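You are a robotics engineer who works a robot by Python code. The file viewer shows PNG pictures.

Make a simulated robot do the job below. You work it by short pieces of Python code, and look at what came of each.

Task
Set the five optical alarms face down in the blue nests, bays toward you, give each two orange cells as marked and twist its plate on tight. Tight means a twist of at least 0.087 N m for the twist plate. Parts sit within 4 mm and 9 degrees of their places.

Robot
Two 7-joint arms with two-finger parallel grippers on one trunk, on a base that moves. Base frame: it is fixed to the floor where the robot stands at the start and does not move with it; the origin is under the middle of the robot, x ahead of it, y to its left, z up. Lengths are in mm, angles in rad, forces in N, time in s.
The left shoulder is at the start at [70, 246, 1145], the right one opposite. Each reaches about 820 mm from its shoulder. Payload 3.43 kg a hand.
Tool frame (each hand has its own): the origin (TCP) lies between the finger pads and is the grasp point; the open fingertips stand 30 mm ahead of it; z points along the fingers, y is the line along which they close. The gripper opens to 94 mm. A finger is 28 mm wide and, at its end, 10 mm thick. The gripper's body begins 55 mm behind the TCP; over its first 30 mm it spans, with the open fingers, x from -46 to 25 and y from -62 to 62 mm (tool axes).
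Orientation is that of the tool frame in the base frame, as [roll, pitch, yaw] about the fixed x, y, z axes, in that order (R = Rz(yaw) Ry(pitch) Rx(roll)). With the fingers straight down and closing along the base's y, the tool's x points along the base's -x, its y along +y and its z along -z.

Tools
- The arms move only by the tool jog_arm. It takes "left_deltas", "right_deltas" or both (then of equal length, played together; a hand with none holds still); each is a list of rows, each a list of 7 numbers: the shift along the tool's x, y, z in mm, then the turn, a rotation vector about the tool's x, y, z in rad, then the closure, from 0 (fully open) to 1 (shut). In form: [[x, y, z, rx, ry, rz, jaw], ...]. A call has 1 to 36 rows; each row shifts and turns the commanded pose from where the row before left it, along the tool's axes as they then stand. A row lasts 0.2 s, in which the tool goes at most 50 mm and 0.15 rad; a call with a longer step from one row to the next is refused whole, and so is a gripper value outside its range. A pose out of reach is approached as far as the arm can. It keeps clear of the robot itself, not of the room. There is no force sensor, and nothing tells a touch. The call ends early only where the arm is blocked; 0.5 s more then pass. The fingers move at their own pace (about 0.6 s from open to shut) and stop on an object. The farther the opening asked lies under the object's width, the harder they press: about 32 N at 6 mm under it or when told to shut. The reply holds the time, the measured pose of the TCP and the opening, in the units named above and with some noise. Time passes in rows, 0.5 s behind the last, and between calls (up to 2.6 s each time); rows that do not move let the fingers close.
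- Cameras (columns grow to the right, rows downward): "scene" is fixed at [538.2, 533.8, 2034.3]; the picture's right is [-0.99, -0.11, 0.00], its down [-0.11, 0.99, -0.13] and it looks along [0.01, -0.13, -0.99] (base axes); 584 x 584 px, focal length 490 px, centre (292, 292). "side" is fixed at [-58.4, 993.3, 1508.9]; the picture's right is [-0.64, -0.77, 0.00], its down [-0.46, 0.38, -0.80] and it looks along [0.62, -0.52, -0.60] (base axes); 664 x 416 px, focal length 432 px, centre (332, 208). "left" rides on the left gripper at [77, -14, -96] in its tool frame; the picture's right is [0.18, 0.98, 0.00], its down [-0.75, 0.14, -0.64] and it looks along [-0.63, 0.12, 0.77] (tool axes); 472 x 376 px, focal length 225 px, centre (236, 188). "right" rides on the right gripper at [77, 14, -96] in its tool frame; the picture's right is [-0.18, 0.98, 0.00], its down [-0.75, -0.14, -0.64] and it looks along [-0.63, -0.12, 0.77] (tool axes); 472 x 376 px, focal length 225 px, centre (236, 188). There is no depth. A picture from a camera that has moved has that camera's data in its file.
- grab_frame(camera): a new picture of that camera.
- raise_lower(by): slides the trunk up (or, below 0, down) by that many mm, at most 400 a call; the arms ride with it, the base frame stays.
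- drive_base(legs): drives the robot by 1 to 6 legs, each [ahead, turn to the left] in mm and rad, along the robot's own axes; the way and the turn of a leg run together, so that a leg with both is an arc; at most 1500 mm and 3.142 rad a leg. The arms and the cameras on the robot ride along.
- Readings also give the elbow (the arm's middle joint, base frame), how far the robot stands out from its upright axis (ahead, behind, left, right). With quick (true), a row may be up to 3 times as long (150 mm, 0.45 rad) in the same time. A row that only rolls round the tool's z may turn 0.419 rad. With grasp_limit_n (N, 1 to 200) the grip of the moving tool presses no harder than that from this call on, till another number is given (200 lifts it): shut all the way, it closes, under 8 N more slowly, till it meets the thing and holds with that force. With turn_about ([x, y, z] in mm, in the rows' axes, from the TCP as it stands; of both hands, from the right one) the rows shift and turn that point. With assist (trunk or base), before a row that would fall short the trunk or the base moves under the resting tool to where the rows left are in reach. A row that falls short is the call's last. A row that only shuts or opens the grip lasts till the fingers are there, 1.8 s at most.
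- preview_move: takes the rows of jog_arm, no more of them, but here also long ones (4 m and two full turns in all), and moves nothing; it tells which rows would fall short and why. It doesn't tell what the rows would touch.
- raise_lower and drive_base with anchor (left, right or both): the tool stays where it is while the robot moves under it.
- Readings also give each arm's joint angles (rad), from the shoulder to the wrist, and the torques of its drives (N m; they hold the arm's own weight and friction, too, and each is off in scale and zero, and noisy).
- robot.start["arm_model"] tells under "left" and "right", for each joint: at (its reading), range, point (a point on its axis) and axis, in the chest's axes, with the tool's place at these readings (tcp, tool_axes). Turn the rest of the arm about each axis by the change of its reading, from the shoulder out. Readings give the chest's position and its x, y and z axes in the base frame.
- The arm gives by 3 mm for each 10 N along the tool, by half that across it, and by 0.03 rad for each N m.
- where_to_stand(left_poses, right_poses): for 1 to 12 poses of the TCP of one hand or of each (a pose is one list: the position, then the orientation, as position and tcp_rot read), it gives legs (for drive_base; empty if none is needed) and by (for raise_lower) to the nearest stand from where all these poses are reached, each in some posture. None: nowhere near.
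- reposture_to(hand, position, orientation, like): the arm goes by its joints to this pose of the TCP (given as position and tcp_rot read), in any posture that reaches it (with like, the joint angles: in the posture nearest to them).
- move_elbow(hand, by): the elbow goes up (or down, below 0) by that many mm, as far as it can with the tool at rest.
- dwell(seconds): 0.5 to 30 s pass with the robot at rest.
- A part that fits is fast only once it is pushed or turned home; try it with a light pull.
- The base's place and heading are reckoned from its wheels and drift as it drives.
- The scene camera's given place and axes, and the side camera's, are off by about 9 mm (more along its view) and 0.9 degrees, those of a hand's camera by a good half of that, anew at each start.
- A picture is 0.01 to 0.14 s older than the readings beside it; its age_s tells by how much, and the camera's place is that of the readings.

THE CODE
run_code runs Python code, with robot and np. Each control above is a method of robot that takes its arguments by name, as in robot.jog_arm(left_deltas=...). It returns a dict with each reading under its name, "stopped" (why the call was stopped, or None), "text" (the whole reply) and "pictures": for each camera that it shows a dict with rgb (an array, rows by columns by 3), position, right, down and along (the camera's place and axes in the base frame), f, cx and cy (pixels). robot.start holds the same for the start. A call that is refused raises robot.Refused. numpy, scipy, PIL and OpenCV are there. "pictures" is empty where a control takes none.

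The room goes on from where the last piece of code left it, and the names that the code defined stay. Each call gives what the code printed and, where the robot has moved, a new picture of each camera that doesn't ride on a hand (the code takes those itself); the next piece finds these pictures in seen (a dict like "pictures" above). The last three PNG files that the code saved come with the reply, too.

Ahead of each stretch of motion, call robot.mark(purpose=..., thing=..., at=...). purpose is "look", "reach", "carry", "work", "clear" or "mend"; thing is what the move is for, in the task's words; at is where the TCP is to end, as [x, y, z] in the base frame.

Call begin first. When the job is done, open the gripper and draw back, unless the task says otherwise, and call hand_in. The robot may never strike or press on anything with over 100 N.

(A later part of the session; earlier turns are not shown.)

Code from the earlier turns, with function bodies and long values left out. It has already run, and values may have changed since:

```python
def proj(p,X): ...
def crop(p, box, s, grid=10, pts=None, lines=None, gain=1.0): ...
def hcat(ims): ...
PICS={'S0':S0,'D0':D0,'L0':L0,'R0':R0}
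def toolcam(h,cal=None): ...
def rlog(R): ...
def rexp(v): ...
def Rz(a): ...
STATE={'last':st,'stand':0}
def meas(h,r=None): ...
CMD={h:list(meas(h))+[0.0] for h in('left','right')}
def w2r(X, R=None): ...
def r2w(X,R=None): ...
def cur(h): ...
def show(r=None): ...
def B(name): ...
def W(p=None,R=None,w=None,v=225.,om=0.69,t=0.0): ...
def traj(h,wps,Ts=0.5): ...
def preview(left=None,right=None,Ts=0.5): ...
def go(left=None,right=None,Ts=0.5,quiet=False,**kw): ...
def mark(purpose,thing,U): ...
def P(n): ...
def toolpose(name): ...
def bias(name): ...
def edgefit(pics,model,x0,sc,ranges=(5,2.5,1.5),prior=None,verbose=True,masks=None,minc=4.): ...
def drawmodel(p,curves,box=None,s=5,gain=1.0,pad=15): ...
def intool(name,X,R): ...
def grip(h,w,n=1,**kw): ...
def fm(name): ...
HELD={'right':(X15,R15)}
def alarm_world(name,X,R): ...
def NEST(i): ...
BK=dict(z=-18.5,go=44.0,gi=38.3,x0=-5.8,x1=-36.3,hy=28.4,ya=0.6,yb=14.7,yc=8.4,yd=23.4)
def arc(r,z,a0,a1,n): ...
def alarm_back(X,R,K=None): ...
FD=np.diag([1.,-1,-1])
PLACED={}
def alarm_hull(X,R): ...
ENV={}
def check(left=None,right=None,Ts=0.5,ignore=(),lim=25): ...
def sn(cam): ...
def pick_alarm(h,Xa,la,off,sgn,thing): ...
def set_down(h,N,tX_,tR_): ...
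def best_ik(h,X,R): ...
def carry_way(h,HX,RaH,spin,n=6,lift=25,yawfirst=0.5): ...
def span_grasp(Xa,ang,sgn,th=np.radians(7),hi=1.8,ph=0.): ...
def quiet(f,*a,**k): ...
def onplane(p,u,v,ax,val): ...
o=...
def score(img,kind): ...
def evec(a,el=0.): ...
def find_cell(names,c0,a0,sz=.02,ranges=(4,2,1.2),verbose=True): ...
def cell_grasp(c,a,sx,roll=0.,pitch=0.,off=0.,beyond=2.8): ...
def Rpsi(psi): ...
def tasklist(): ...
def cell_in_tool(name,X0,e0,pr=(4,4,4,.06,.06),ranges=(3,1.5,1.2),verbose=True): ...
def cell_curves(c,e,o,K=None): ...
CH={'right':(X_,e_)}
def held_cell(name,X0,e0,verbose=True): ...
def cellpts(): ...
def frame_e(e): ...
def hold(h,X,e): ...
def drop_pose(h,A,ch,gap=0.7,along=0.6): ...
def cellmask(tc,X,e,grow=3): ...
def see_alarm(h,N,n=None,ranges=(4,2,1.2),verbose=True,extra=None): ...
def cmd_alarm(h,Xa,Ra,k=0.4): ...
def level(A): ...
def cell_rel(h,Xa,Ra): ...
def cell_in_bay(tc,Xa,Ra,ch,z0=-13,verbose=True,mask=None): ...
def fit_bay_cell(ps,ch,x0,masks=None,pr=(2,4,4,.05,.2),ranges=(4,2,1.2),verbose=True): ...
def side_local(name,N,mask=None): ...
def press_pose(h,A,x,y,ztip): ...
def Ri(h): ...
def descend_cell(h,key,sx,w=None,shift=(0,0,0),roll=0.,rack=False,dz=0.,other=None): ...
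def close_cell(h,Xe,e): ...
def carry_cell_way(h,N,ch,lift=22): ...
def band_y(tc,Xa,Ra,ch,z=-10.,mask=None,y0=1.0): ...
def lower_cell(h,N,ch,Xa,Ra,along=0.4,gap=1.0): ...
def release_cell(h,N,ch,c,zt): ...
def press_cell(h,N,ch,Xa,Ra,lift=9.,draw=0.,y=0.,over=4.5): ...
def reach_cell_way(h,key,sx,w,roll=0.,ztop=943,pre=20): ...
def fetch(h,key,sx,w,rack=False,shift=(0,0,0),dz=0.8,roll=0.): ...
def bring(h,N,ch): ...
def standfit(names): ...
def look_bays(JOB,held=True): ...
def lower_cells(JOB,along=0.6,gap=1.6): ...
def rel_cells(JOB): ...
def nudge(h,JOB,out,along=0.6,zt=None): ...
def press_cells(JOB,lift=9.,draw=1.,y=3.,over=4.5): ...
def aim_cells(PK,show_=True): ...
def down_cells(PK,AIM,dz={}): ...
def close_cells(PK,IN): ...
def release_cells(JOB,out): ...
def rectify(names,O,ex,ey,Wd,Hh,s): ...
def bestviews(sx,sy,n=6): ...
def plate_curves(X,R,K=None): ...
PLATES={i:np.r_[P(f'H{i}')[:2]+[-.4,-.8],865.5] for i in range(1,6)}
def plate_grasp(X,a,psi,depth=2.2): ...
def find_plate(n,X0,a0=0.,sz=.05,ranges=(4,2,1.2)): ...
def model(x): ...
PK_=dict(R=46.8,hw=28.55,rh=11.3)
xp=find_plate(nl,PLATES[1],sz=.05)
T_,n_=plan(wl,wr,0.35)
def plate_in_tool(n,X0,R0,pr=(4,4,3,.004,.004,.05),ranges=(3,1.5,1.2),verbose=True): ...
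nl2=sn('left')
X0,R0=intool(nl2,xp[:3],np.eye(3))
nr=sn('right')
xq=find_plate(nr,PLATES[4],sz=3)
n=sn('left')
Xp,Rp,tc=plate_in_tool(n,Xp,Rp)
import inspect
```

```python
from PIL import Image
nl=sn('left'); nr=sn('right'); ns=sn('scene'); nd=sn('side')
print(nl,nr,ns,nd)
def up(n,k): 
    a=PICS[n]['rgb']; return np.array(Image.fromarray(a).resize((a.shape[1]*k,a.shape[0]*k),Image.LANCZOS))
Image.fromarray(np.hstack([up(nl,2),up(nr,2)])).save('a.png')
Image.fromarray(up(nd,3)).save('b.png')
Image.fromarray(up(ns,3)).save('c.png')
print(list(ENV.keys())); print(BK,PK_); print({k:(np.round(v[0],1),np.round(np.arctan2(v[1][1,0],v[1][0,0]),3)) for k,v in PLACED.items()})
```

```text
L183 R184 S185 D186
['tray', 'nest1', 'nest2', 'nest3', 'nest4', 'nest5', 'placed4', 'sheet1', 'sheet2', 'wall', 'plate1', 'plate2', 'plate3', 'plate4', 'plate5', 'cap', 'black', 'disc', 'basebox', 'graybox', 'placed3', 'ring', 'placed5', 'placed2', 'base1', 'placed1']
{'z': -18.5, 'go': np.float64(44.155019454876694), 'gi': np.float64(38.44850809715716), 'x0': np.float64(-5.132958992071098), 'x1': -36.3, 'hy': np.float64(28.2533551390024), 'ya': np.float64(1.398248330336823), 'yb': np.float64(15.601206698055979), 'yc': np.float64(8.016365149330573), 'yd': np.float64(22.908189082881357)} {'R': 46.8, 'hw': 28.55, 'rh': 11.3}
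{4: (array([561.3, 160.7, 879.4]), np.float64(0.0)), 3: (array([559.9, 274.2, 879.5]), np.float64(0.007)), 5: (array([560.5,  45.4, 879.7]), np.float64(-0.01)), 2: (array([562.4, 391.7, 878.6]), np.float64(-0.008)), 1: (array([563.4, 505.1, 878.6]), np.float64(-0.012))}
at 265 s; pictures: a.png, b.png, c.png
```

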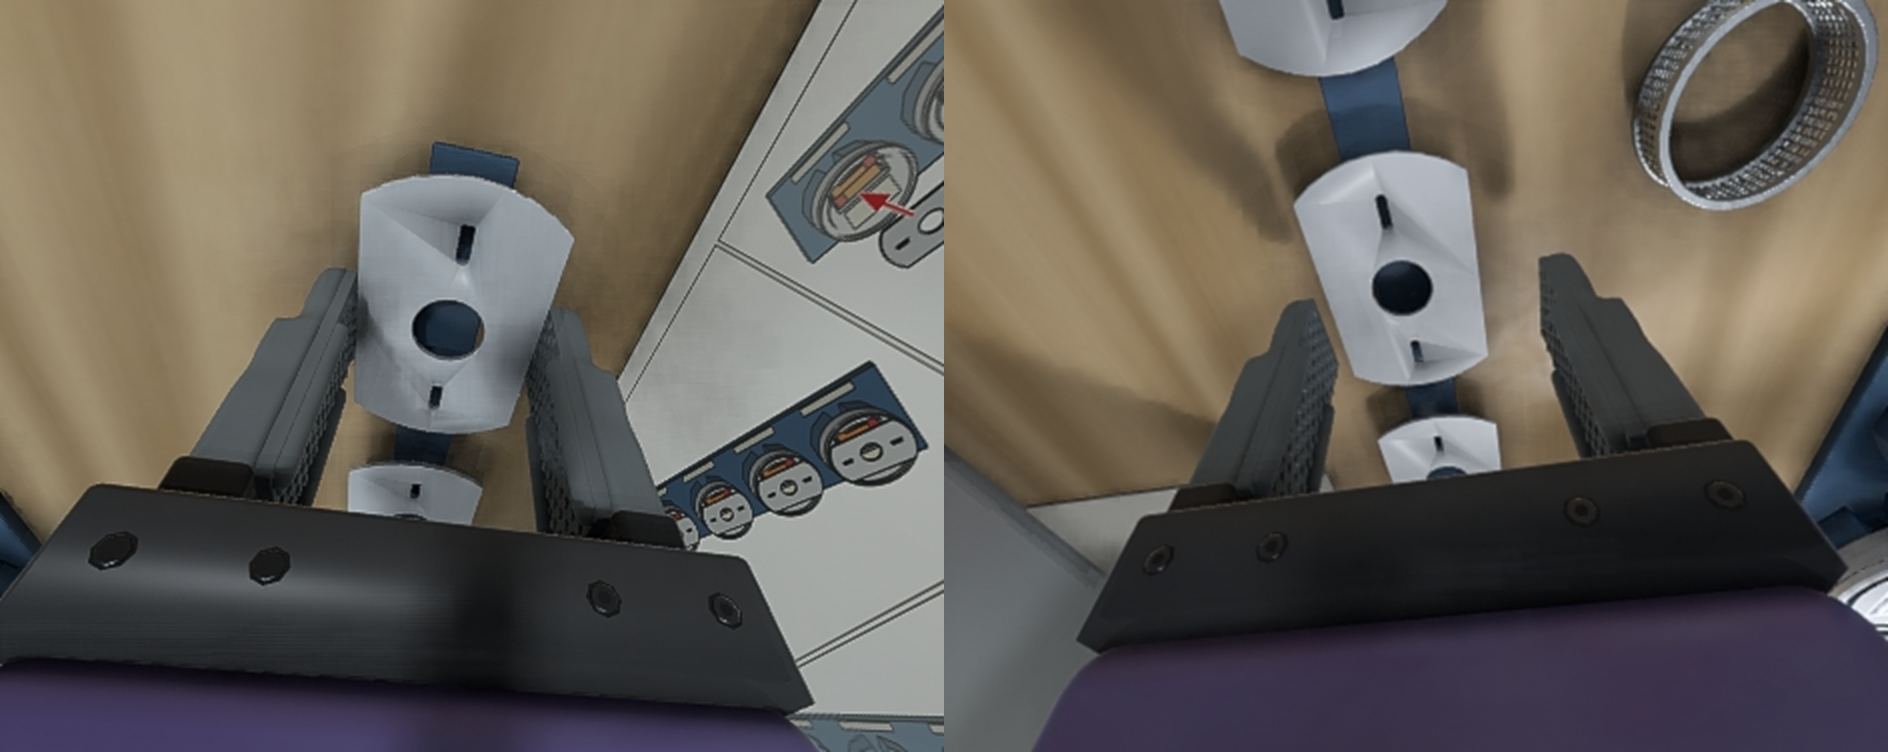

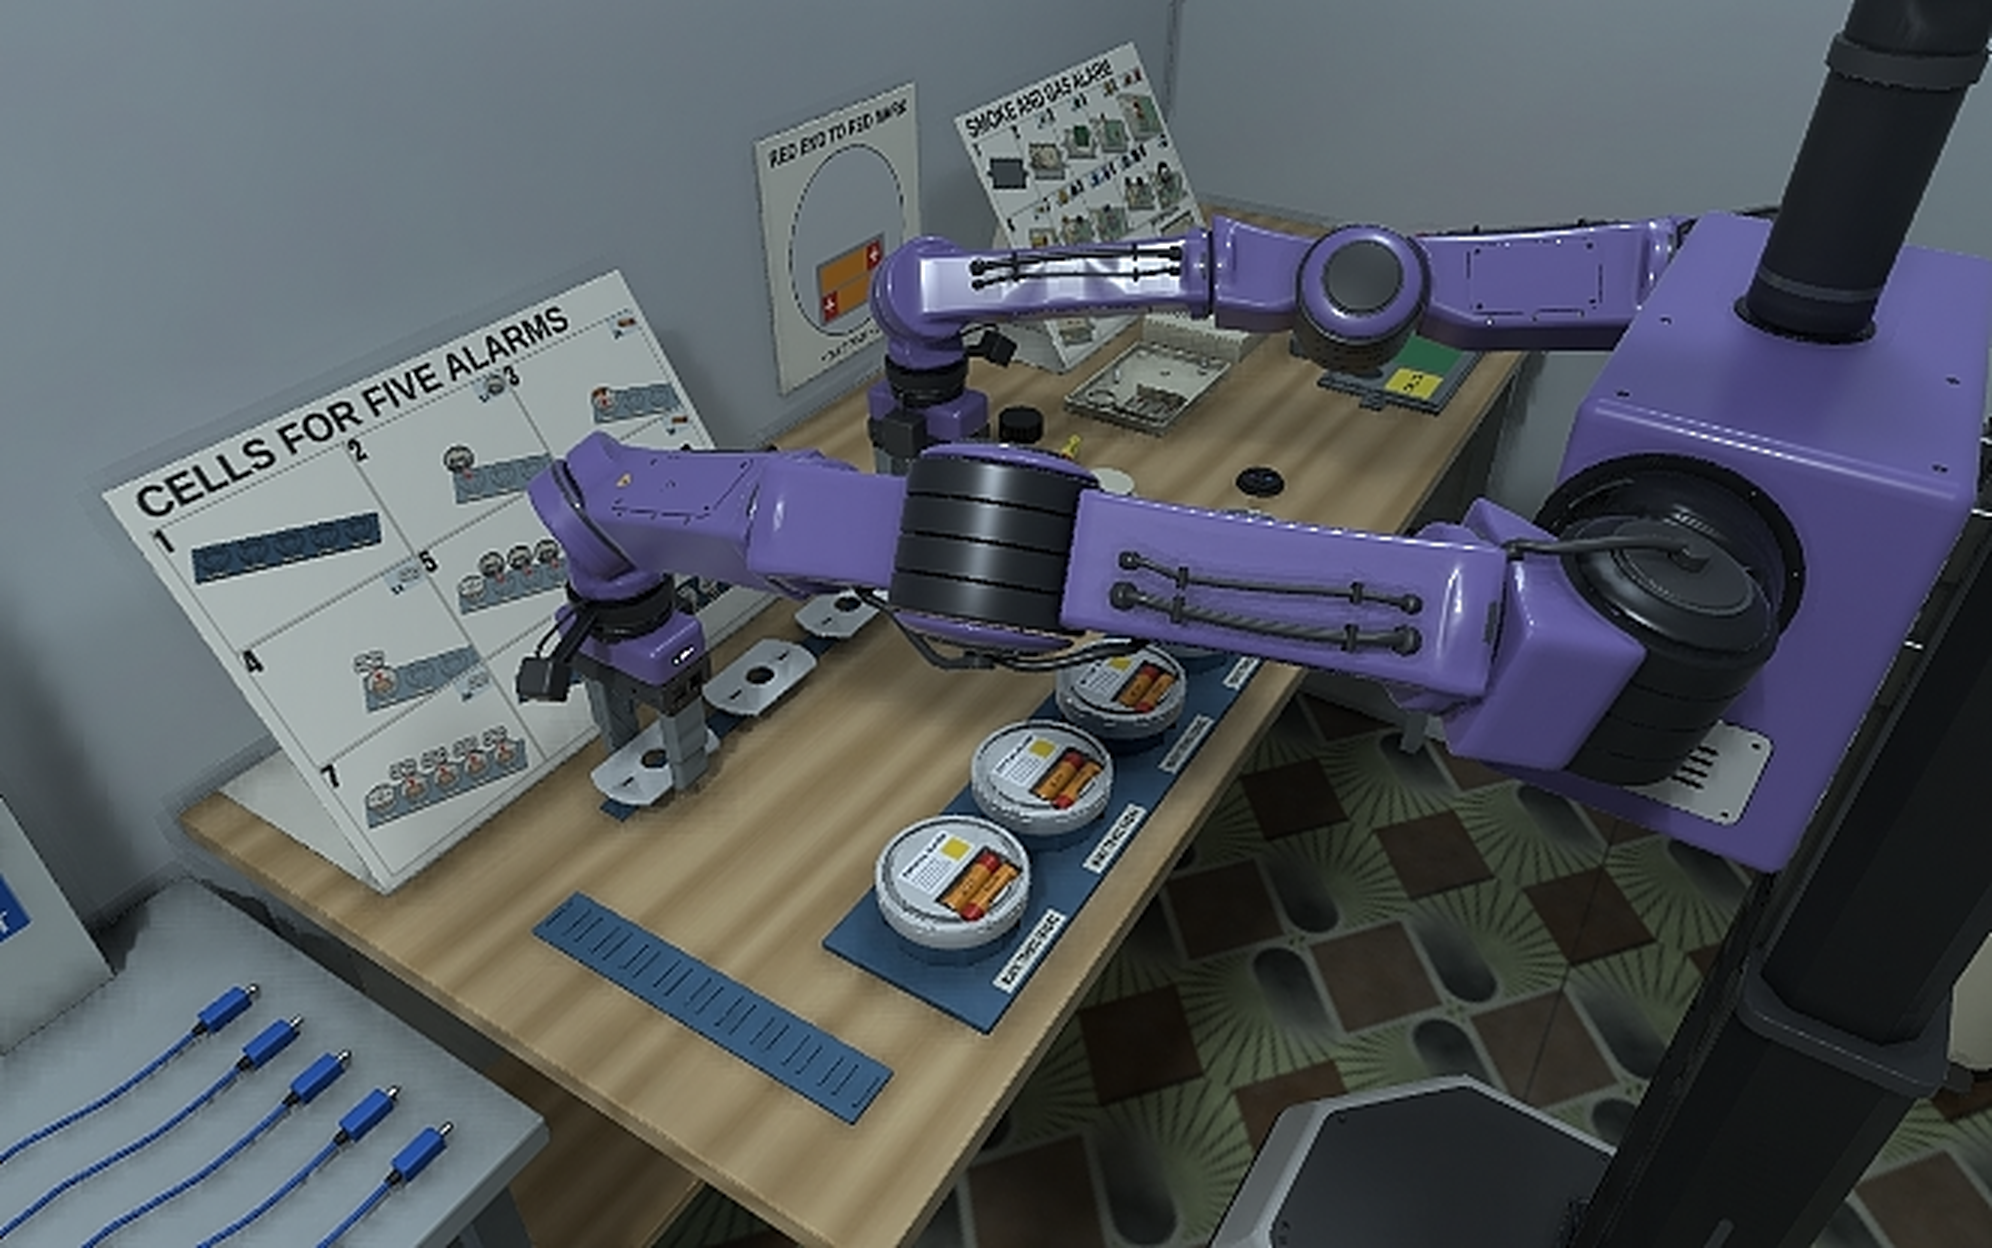

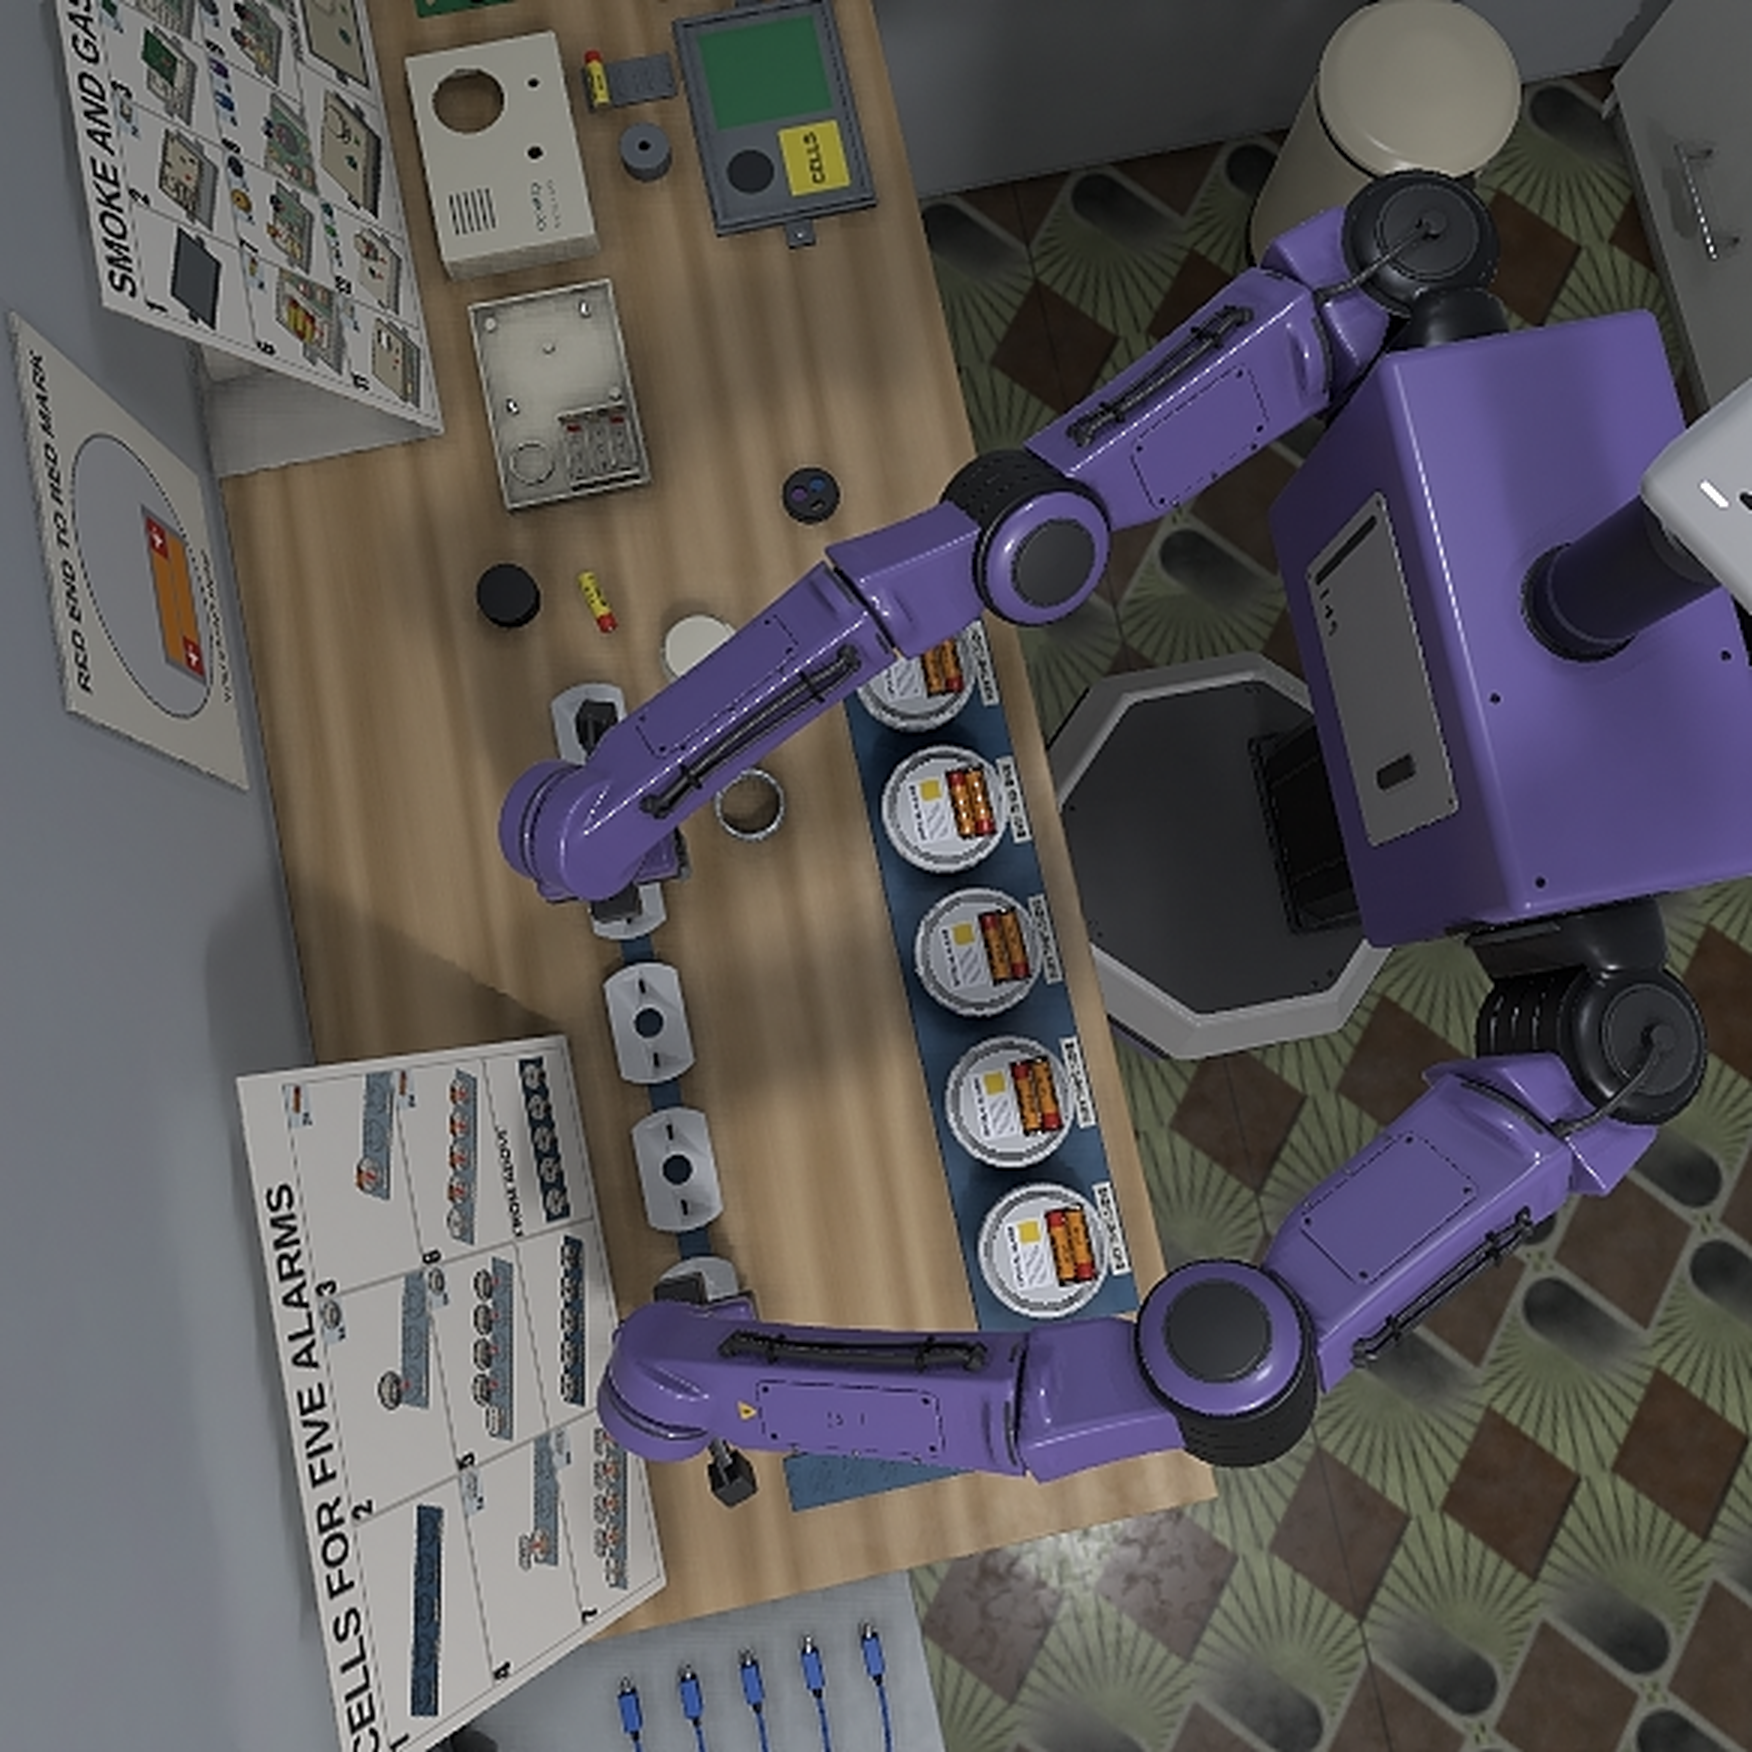

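```python
def samp(n=12,cam='side'):
    L=[robot.grab_frame(camera=cam) for _ in range(n)]
    o={}
    for h in('left','right'):
        o[h]=dict(tq=np.array([r[h+'_joint torques'] for r in L]),q=np.array([r[h+'_joint angles'] for r in L]),X=np.array([r2w(*meas(h,r))[0] for r in L]),R=[r2w(*meas(h,r))[1] for r in L],w=np.array([r[h+'_grip_width'] for r in L]))
    o['t']=[r['time_s'] for r in L]
    return o
o=samp(10)
print(o['t'])
for h in('left','right'):
    print(h,np.round(o[h]['tq'].mean(0),3),np.round(o[h]['tq'].std(0),3),np.round(o[h]['X'].mean(0),2),np.round(o[h]['X'].std(0),2),o[h]['w'])
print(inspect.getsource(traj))
print(robot.start['arm_model']['left'])
```

```text
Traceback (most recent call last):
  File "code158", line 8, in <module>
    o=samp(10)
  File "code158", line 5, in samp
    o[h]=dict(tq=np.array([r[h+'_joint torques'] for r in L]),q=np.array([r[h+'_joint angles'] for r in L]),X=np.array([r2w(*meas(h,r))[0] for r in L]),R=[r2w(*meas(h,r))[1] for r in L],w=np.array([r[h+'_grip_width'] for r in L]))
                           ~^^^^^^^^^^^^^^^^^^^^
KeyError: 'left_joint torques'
at 265 s; pictures: none, as the robot has not moved
```

```python
r=robot.grab_frame(camera='side'); print([k for k in r]); print(r['text'])
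print(robot.start['arm_model']['left'])
```

```text
['stopped', 'text', 'taken', 'pictures']
taken
{'at': [2.96008, -0.20159, -0.77859, 1.82823, 0.74927, -1.58825, -0.35849], 'range': [[-1.15192, 2.96706], [-0.40143, 2.56563], [-2.56563, 2.56563], [0.03491, 2.51327], [-2.86234, 2.86234], [-2.86234, 2.86234], [-3.00197, 3.00197]], 'point': [[69.9, 177.0, 0.1], [69.9, 246.2, 0.1], [85.2, 228.8, 83.8], [142.6, 208.6, 279.4], [223.4, 284.7, 281.9], [372.7, 447.7, 228.3], [372.8, 447.7, 173.3]], 'axis': [[0.0, -1.0, -0.0001], [-0.9836, 0.0, 0.1804], [-0.1768, 0.2003, -0.9637], [-0.6651, 0.6974, 0.267], [-0.6566, -0.7164, 0.2357], [0.303, -0.8114, 0.4998], [-0.0011, -0.0009, 1.0]], 'slides': [False, False, False, False, False, False, False], 'tcp': [372.9, 447.8, 38.3], 'tool_axes': [[-1.0, 0.0004, -0.0011], [0.0004, 1.0, 0.0009], [0.0011, 0.0009, -1.0]]}
at 265 s; pictures: none, as the robot has not moved
```

```python
PLPTS=np.array([[x,y,z] for x in np.arange(-28,29,4.) for y in np.arange(-46,47,4.) for z in(0,-3,-9) if x*x+y*y<47**2])
Xp,Rp,tc=plate_in_tool('L183',np.array([0.3,0.2,26.1]),np.array([[0,1,0],[1,0,0],[0,0,-1.]]))
print(np.round(Xp,2),np.round(Rp,3))
PL={'left':(Xp,Rp)}; HELD['left']=(Xp,Rp,PLPTS); CH['left']=None; ENV.pop('plate1',None)
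def plate_pose(h,X,a):
    """tool pose (upright) that puts the held plate's top centre at X, turned by a (deg) from long-axis-along-v"""
    Xp,Rp=PL[h]; R=Rpsi((-90 if h=='left' else 90)+a); return np.array(X,float)-R@Xp,R
A=PLACED[1]; zb=A[0][2]+18.5
Xh,Rh=plate_pose('left',[A[0][0],A[0][1],zb+32],30)
U0=cur('left')[0]
wl=[W(U0+[0,0,25],v=120),W([U0[0]-50,U0[1],955],Rpsi(-84)),W(Xh+[0,0,2],Rh)]
check(wl); preview(wl); print(Xh)
```

```text
edgefit n 137 of 180 med px 0.12
[ 0.32  0.24 25.81] [[ 0.     1.    -0.   ]
 [ 1.    -0.    -0.008]
 [-0.008 -0.    -1.   ]]
rows 10 
  l-table: 0:13 
  l-plate2: 0:17 1:21 
  l-placed1: 6:24 7:24 8:25 9:25
10 rows: every row is in reach
[563.32230951 504.67661396 954.86458277]
at 265 s; pictures: scene, side
```

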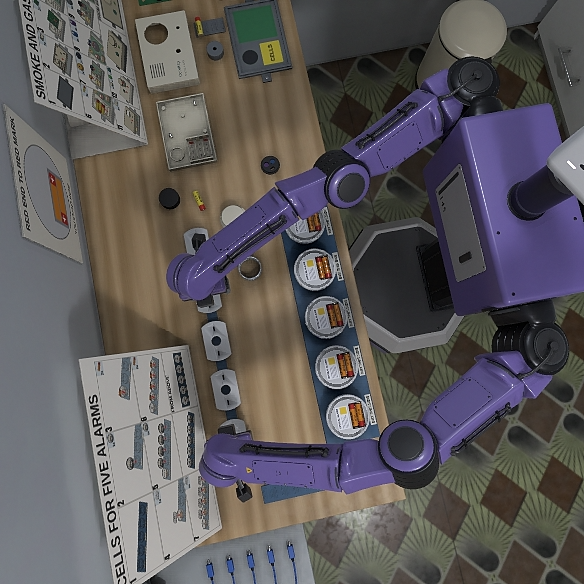

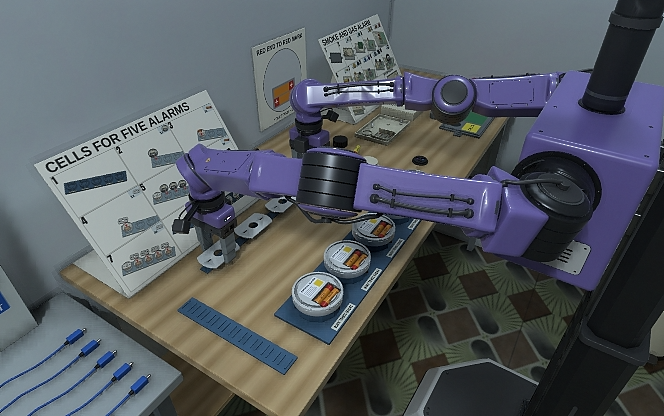

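```python
mark('carry','twist plate',Xh-[0,0,29])
wl=[W(U0+[0,0,25],v=100),W([U0[0]-50,U0[1],955],Rpsi(-84)),W(Xh+[0,0,3],Rh)]
r=go(wl); print(r['left_joint torques'],r["left joints allow a turn about the tool's z of"])
nl=sn('left'); nd=sn('side'); print(nl,nd)
Xp,Rp,tc=plate_in_tool(nl,*PL['left']); print(np.round(Xp,2),np.round(rlog(Rp@PL['left'][1].T),3))
Xa0,Ra0=intool(nl,*PLACED[1])
im1=drawmodel(tc,plate_curves(Xp,Rp)+alarm_back(Xa0,Ra0),box=(130,60,350,260),s=4)
im2=crop(tc,(130,60,350,260),4)
hcat([im1,im2]).save('a.png')
crop(PICS[nd],(260,200,380,330),8).save('b.png')
```

```text
left bench [566.1 506.8 956.7] err [ 2.8  2.  -1.2] [-0.005 -0.001 -0.002] w 56.7 q [ 2.75  1.43  0.35  2.21 -0.95 -1.75  0.2 ] elb [ 295.  704. 1184.]
right bench [810.5 159.3 916.7] err [-0.1  0.   0.3] [0. 0. 0.] w 70.0 q [ 1.57 -0.35  0.76  0.15 -0.22 -1.76 -0.6 ] elb [ 499.   38. 1126.]
t 267.3 stopped None chest [107.3, 215.3, 1146.1]
[7.57, -9.76, 7.48, -0.96, 0.01, -0.07, 0.04] [3.142, -4.538]
L187 D188
edgefit n 131 of 180 med px 0.15
[ 0.38  0.25 25.94] [-0.003  0.002 -0.002]
at 267 s; pictures: scene, side, a.png, b.png
```

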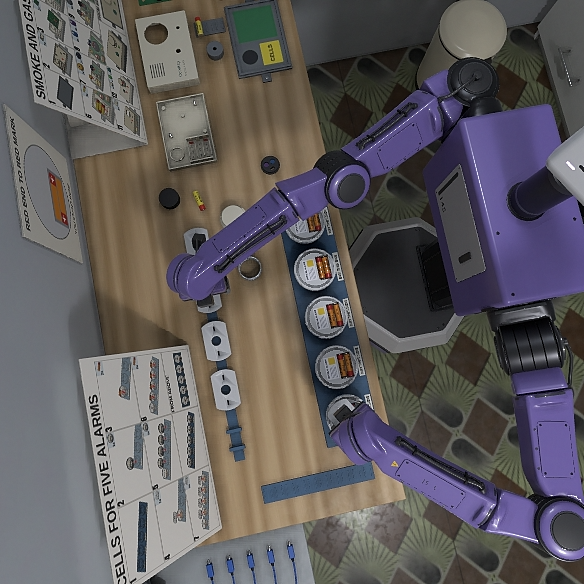

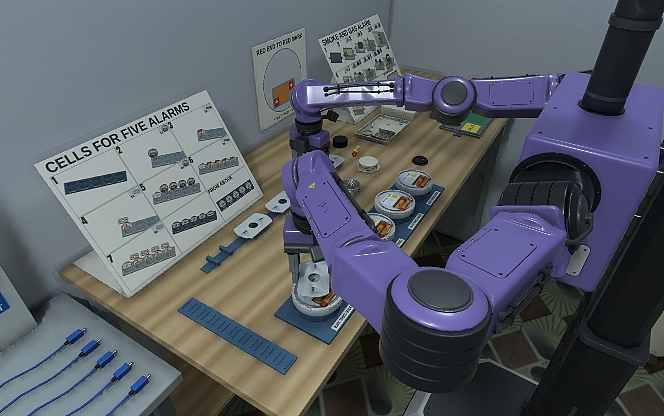

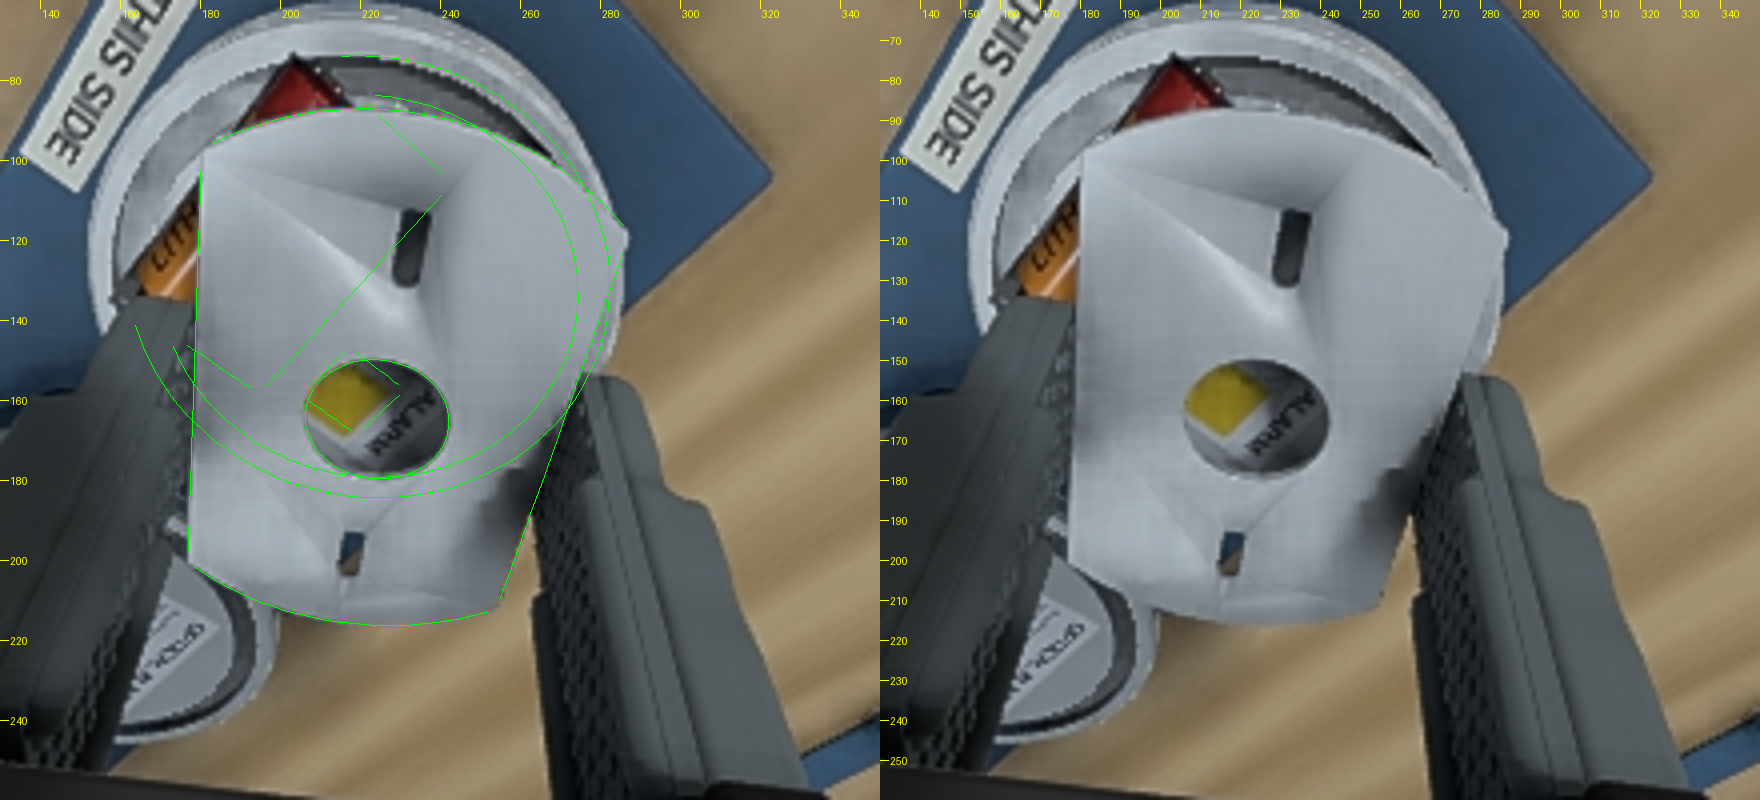

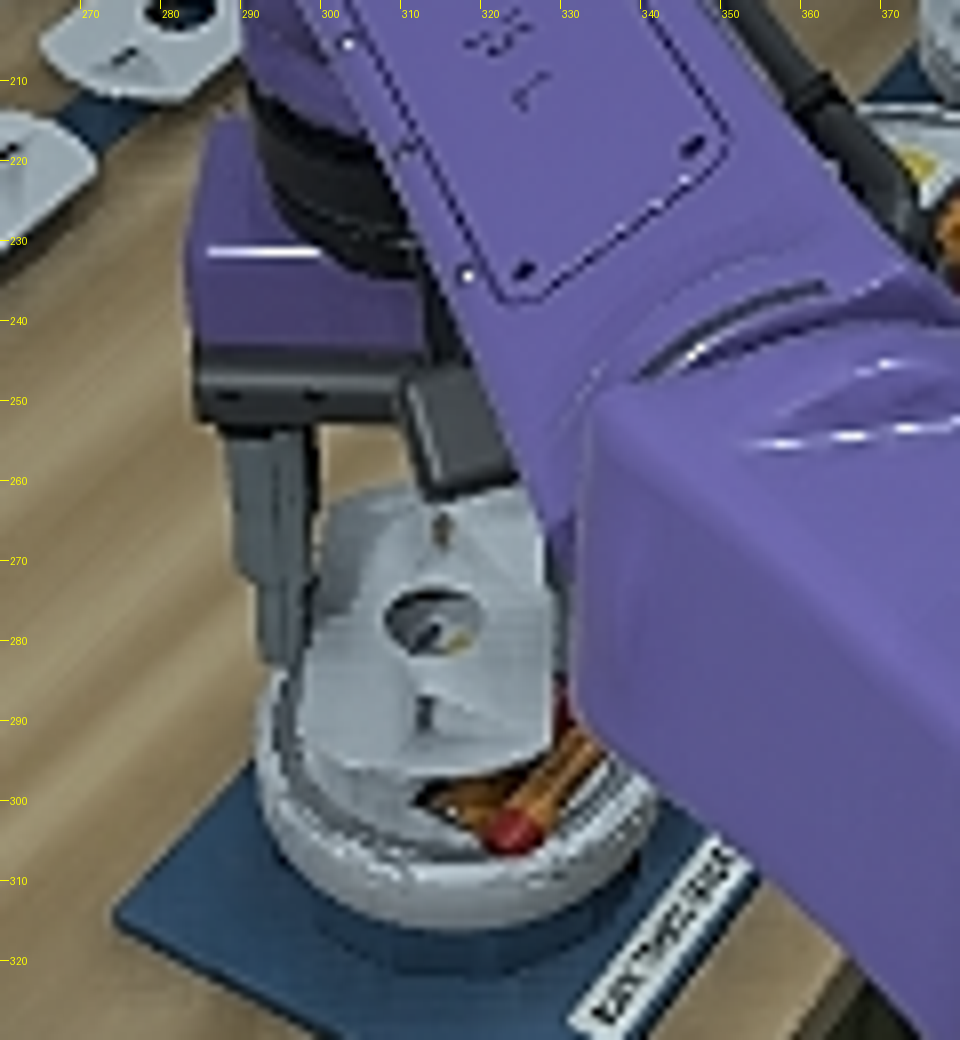

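```python
import cv2
def platemask(tc,X,R,grow=2,hole=True,th=2.6):
    Rr,hw=PK_['R'],PK_['hw']; al=np.degrees(np.arcsin(hw/Rr))
    out=np.vstack([arc(Rr,z,a-al,a+al,20) for a in(90,-90) for z in(0,-th)])
    H,Wd=tc['rgb'].shape[:2]; m=np.zeros((H,Wd),np.uint8)
    P2=proj(tc,X+out@R.T)-0.5; cv2.fillConvexPoly(m,cv2.convexHull(np.round(P2*16).astype(np.int32)),1,shift=4)
    if hole:
        hs=[]
        for z in(0,-th):
            k=np.zeros((H,Wd),np.uint8); cv2.fillConvexPoly(k,np.round((proj(tc,X+arc(PK_['rh'],z,0,360,40)@R.T)-.5)*16).astype(np.int32),1,shift=4); hs.append(k)
        m[(hs[0]&hs[1])>0]=0
    return cv2.dilate(m,np.ones((2*grow+1,2*grow+1),np.uint8))>0
PL['left']=(Xp,Rp); HELD['left']=(Xp,Rp,PLPTS)
pm=platemask(tc,Xp,Rp,1)
n,Xa,Ra,tc=see_alarm('left',1,nl,extra=pm,ranges=(3,1.5,1.2))
def relplate(Xp,Rp,Xa,Ra):
    """plate's top centre relative to the alarm's back centre, in bench-like alarm axes; yaw in deg; tilt"""
    Rb=Ra@FD; d=Rb.T@(Xp-(Xa+Ra@[0,0,BK['z']])); M=Rb.T@Rp; return d,np.degrees(np.arctan2(M[1,0],M[0,0])),M[:2,2]
print(relplate(Xp,Rp,Xa,Ra))
print(alarm_world(nl,Xa,Ra)[0]-NEST(1), bias(nl))
im1=drawmodel(tc,alarm_back(Xa,Ra),box=(140,50,300,190),s=6)
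t2=dict(tc); t2['rgb']=(tc['rgb']*(1-0.5*pm[...,None])).astype(np.uint8)
hcat([im1,crop(t2,(140,50,300,190),6)]).save('a.png')
crop(PICS[nd],(90,150,270,300),10,grid=0).save('b.png')
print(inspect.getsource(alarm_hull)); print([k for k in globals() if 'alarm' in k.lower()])
```

```text
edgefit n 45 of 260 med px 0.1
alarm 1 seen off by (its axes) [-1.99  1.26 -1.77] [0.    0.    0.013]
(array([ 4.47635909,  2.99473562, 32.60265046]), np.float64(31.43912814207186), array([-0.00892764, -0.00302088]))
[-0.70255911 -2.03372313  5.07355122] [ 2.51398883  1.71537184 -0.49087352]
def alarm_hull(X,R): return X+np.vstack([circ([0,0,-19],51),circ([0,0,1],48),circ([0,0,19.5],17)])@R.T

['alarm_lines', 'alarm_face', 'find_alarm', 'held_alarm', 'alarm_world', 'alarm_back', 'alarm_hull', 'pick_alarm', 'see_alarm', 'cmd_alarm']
at 267 s; pictures: a.png, b.png
```

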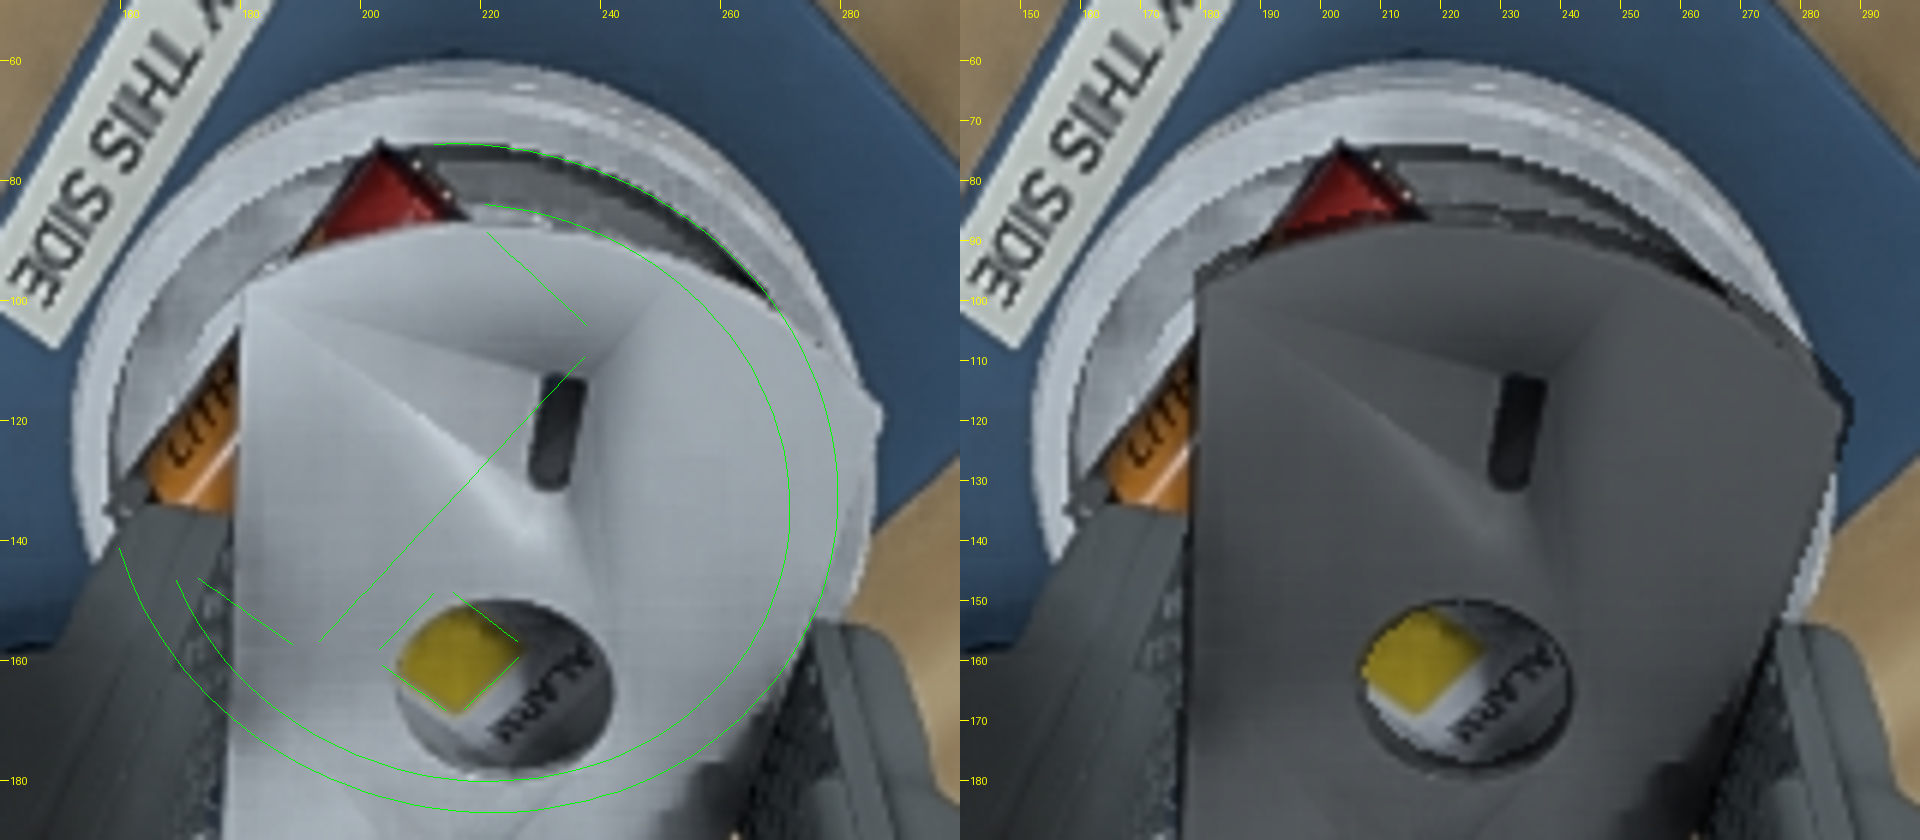

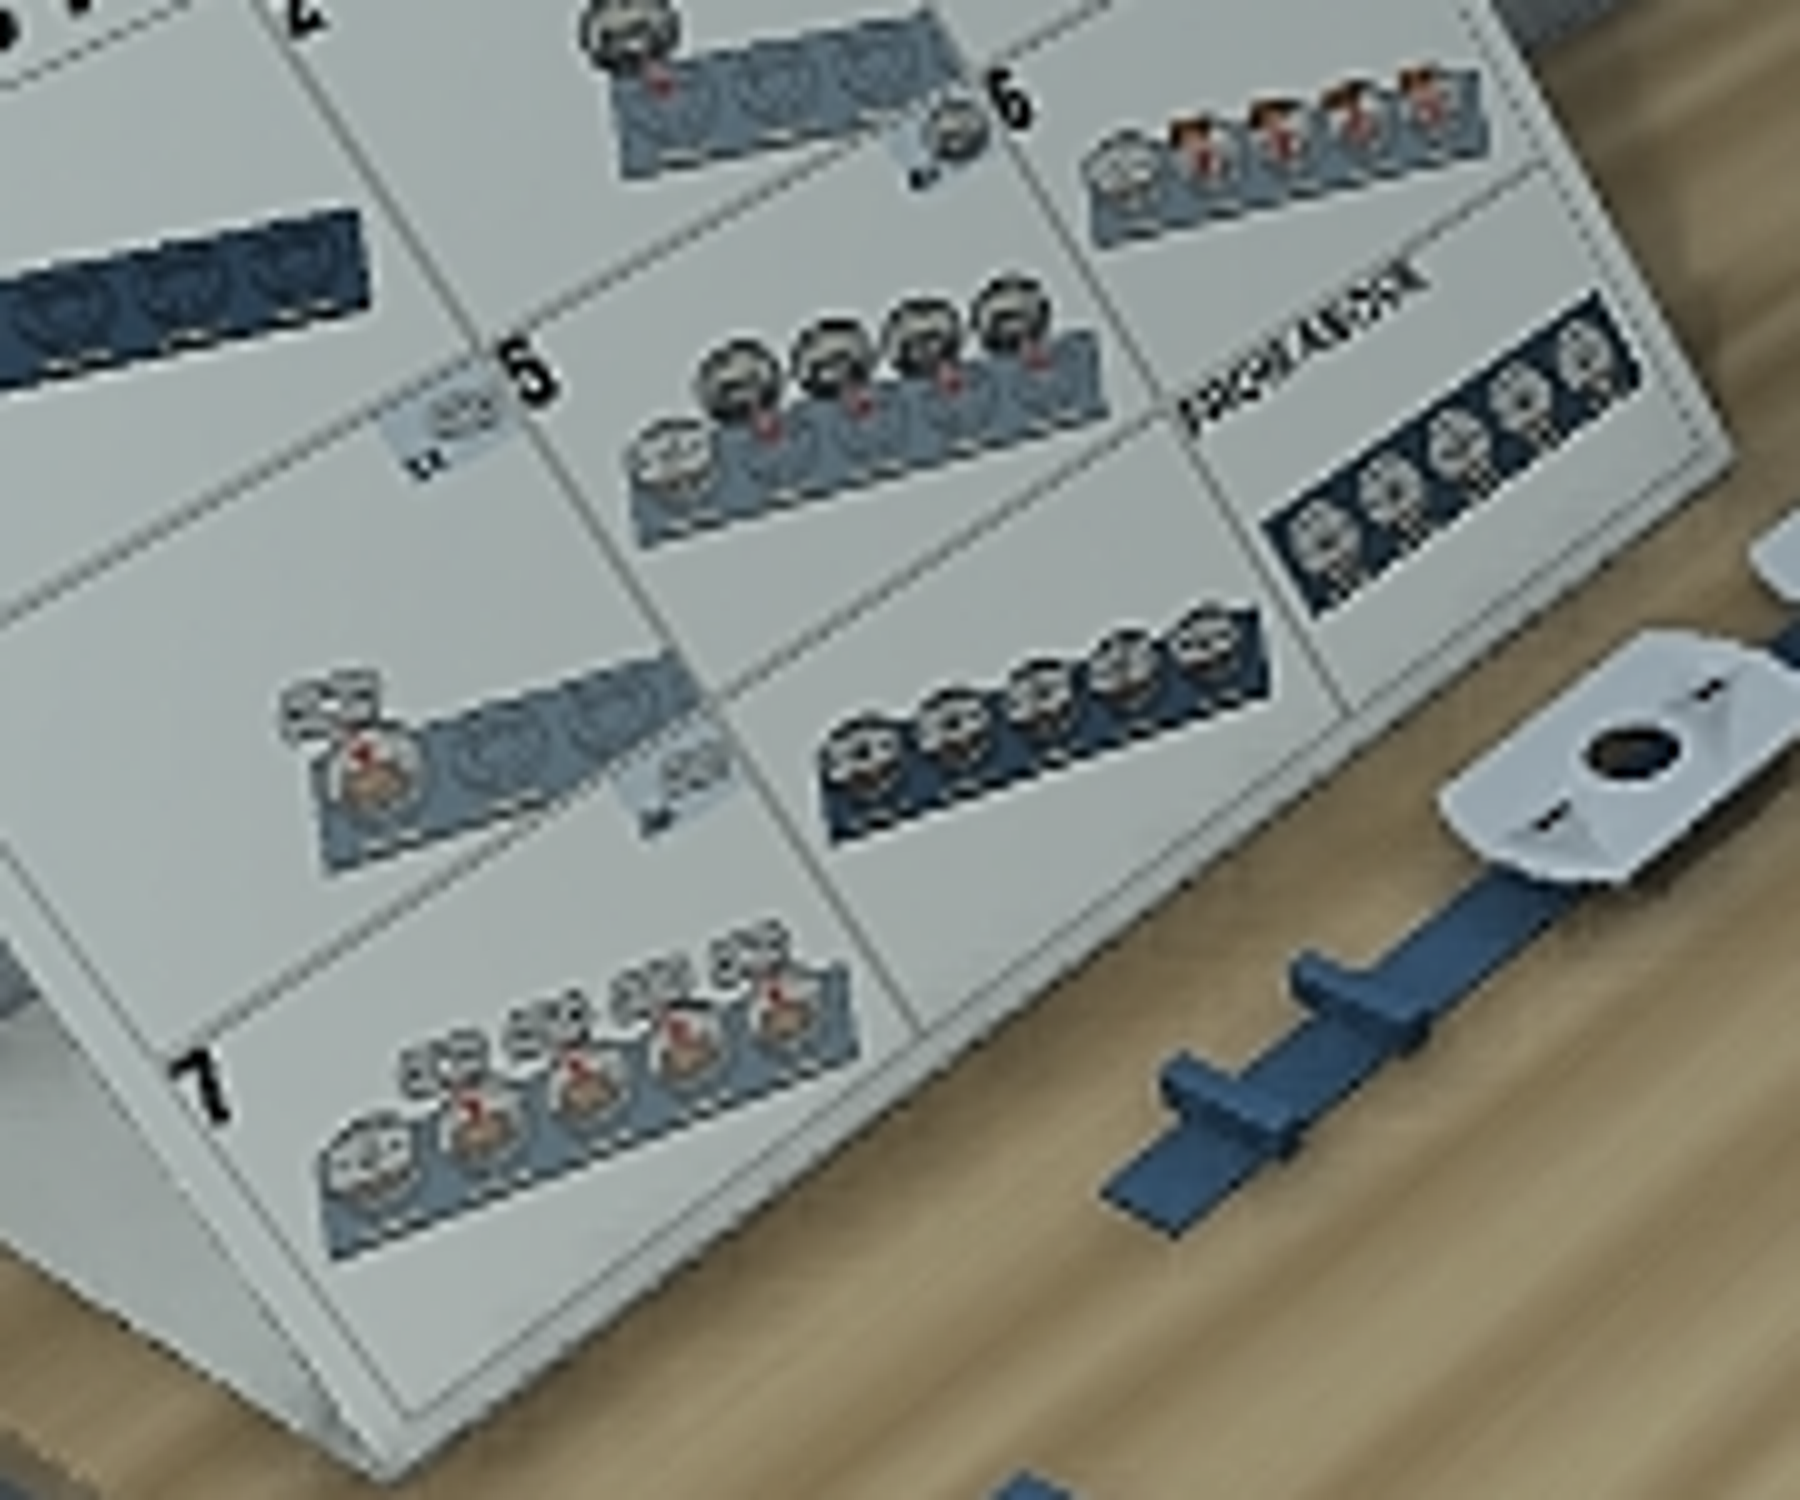

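```python
names=[k for k in PICS if k[0] in 'LR' and k[1:].isdigit() and int(k[1:])>120]
for k in names:
    X,R=toolpose(k); print(k,np.round(X,0),round(np.degrees(np.arctan2(-R[1,0],-R[0,0]))),np.round(R[:,2],2),PICS[k]['stand'],PICS[k].get('w'))
```

```text
L121 [534. 385. 929.] 90 [ 0.  0. -1.] 2 None
L122 [534. 385. 928.] 90 [ 0.  0. -1.] 2 None
L123 [539. 389. 927.] 90 [ 0.  0. -1.] 2 None
L124 [537. 389. 926.] 90 [ 0.01  0.   -1.  ] 2 None
L125 [774. 641. 905.] 90 [ 0. -0. -1.] 2 None
L126 [775. 643. 887.] 90 [ 0.  0. -1.] 2 None
L127 [775. 642. 887.] 90 [ 0.  0. -1.] 2 None
L128 [775. 642. 887.] 90 [ 0.  0. -1.] 2 None
L129 [681. 315. 955.] -11 [ 0.  0. -1.] 3 None
R130 [564. -92. 955.] 40 [ 0.09  0.12 -0.99] 3 None
L133 [533. 278. 940.] -90 [-0. -0. -1.] 3 None
R134 [548.  39. 942.] 90 [-0.    0.12 -0.99] 3 None
L135 [534. 277. 929.] -90 [ 0. -0. -1.] 3 None
R136 [548.  40. 931.] 90 [-0.    0.13 -0.99] 3 None
L137 [534. 277. 929.] -90 [ 0. -0. -1.] 3 None
R138 [548.  38. 931.] 90 [-0.    0.13 -0.99] 3 None
L139 [534. 277. 929.] -90 [ 0. -0. -1.] 3 None
R140 [549.  35. 930.] 90 [-0.01  0.12 -0.99] 3 None
L141 [534. 277. 929.] -90 [ 0. -0. -1.] 3 None
R142 [549.  37. 929.] 90 [-0.    0.12 -0.99] 3 None
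L143 [534. 277. 929.] -90 [ 0. -0. -1.] 3 None
R144 [549.  39. 930.] 90 [-0.01  0.12 -0.99] 3 None
L145 [534. 277. 929.] -90 [-0. -0. -1.] 3 None
R146 [549.  39. 931.] 90 [-0.    0.12 -0.99] 3 None
L147 [536. 277. 926.] -90 [ 0.  0. -1.] 3 None
R148 [544.  43. 926.] 90 [ 0.  0. -1.] 3 None
L149 [837. 647. 904.] -63 [ 0.1   0.05 -0.99] 3 None
R150 [515. -69. 906.] 18 [-0.  0. -1.] 3 None
L151 [837. 645. 884.] -60 [ 0.1   0.06 -0.99] 3 None
R152 [515. -70. 886.] 19 [-0.  0. -1.] 3 None
L153 [836. 646. 883.] -60 [ 0.1   0.06 -0.99] 3 None
R154 [515. -70. 886.] 19 [-0.  0. -1.] 3 None
L155 [549. 272. 941.] -90 [-0.  0. -1.] 3 None
R156 [534.  46. 940.] 90 [-0.  0. -1.] 3 None
L157 [548. 269. 928.] -90 [-0.  0. -1.] 3 None
R158 [533.  47. 928.] 89 [-0.  0. -1.] 3 None
L159 [548. 270. 928.] -90 [-0.  0. -1.] 3 None
R160 [532.  47. 928.] 89 [-0.  0. -1.] 3 None
L161 [544. 272. 926.] -89 [ 0. -0. -1.] 3 None
R162 [537.  46. 926.] 89 [ 0.  0. -1.] 3 None
R163 [ 684. -220.  906.] 128 [-0. -0. -1.] 3 None
L164 [824. 504. 911.] -90 [ 0. -0. -1.] 3 None
R165 [ 683. -223.  885.] 129 [-0. -0. -1.] 3 None
R166 [ 683. -224.  885.] 129 [-0. -0. -1.] 3 None
R167 [547. 160. 940.] 90 [ 0. -0. -1.] 3 None
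R168 [547. 158. 929.] 90 [ 0. -0. -1.] 3 None
R169 [547. 158. 929.] 90 [ 0. -0. -1.] 3 None
R170 [545. 160. 925.] 90 [ 0.01 -0.   -1.  ] 3 None
R171 [ 738. -102.  908.] -169 [-0.01  0.   -1.  ] 3 None
R172 [ 739. -101.  886.] -169 [-0.  0. -1.] 3 None
R173 [ 739. -102.  885.] -170 [-0.  0. -1.] 3 None
R174 [533. 159. 939.] 90 [ 0.  0. -1.] 3 None
R175 [532. 162. 928.] 89 [-0.  0. -1.] 3 None
R176 [532. 163. 928.] 89 [ 0.  0. -1.] 3 None
R177 [536. 162. 926.] 89 [ 0.  0. -1.] 3 None
L178 [823. 504. 911.] -90 [ 0. -0. -1.] 3 None
L179 [822. 504. 891.] -90 [ 0.  0. -1.] 3 None
R180 [811. 160. 916.] 90 [-0. -0. -1.] 3 None
L181 [822. 504. 892.] -90 [ 0.  0. -1.] 3 None
L182 [822. 504. 892.] -90 [ 0.  0. -1.] 3 None
L183 [822. 504. 892.] -90 [ 0.  0. -1.] 3 None
R184 [811. 160. 917.] 90 [-0. -0. -1.] 3 None
L187 [566. 506. 957.] -60 [ 0. -0. -1.] 3 None
at 267 s; pictures: none, as the robot has not moved
```

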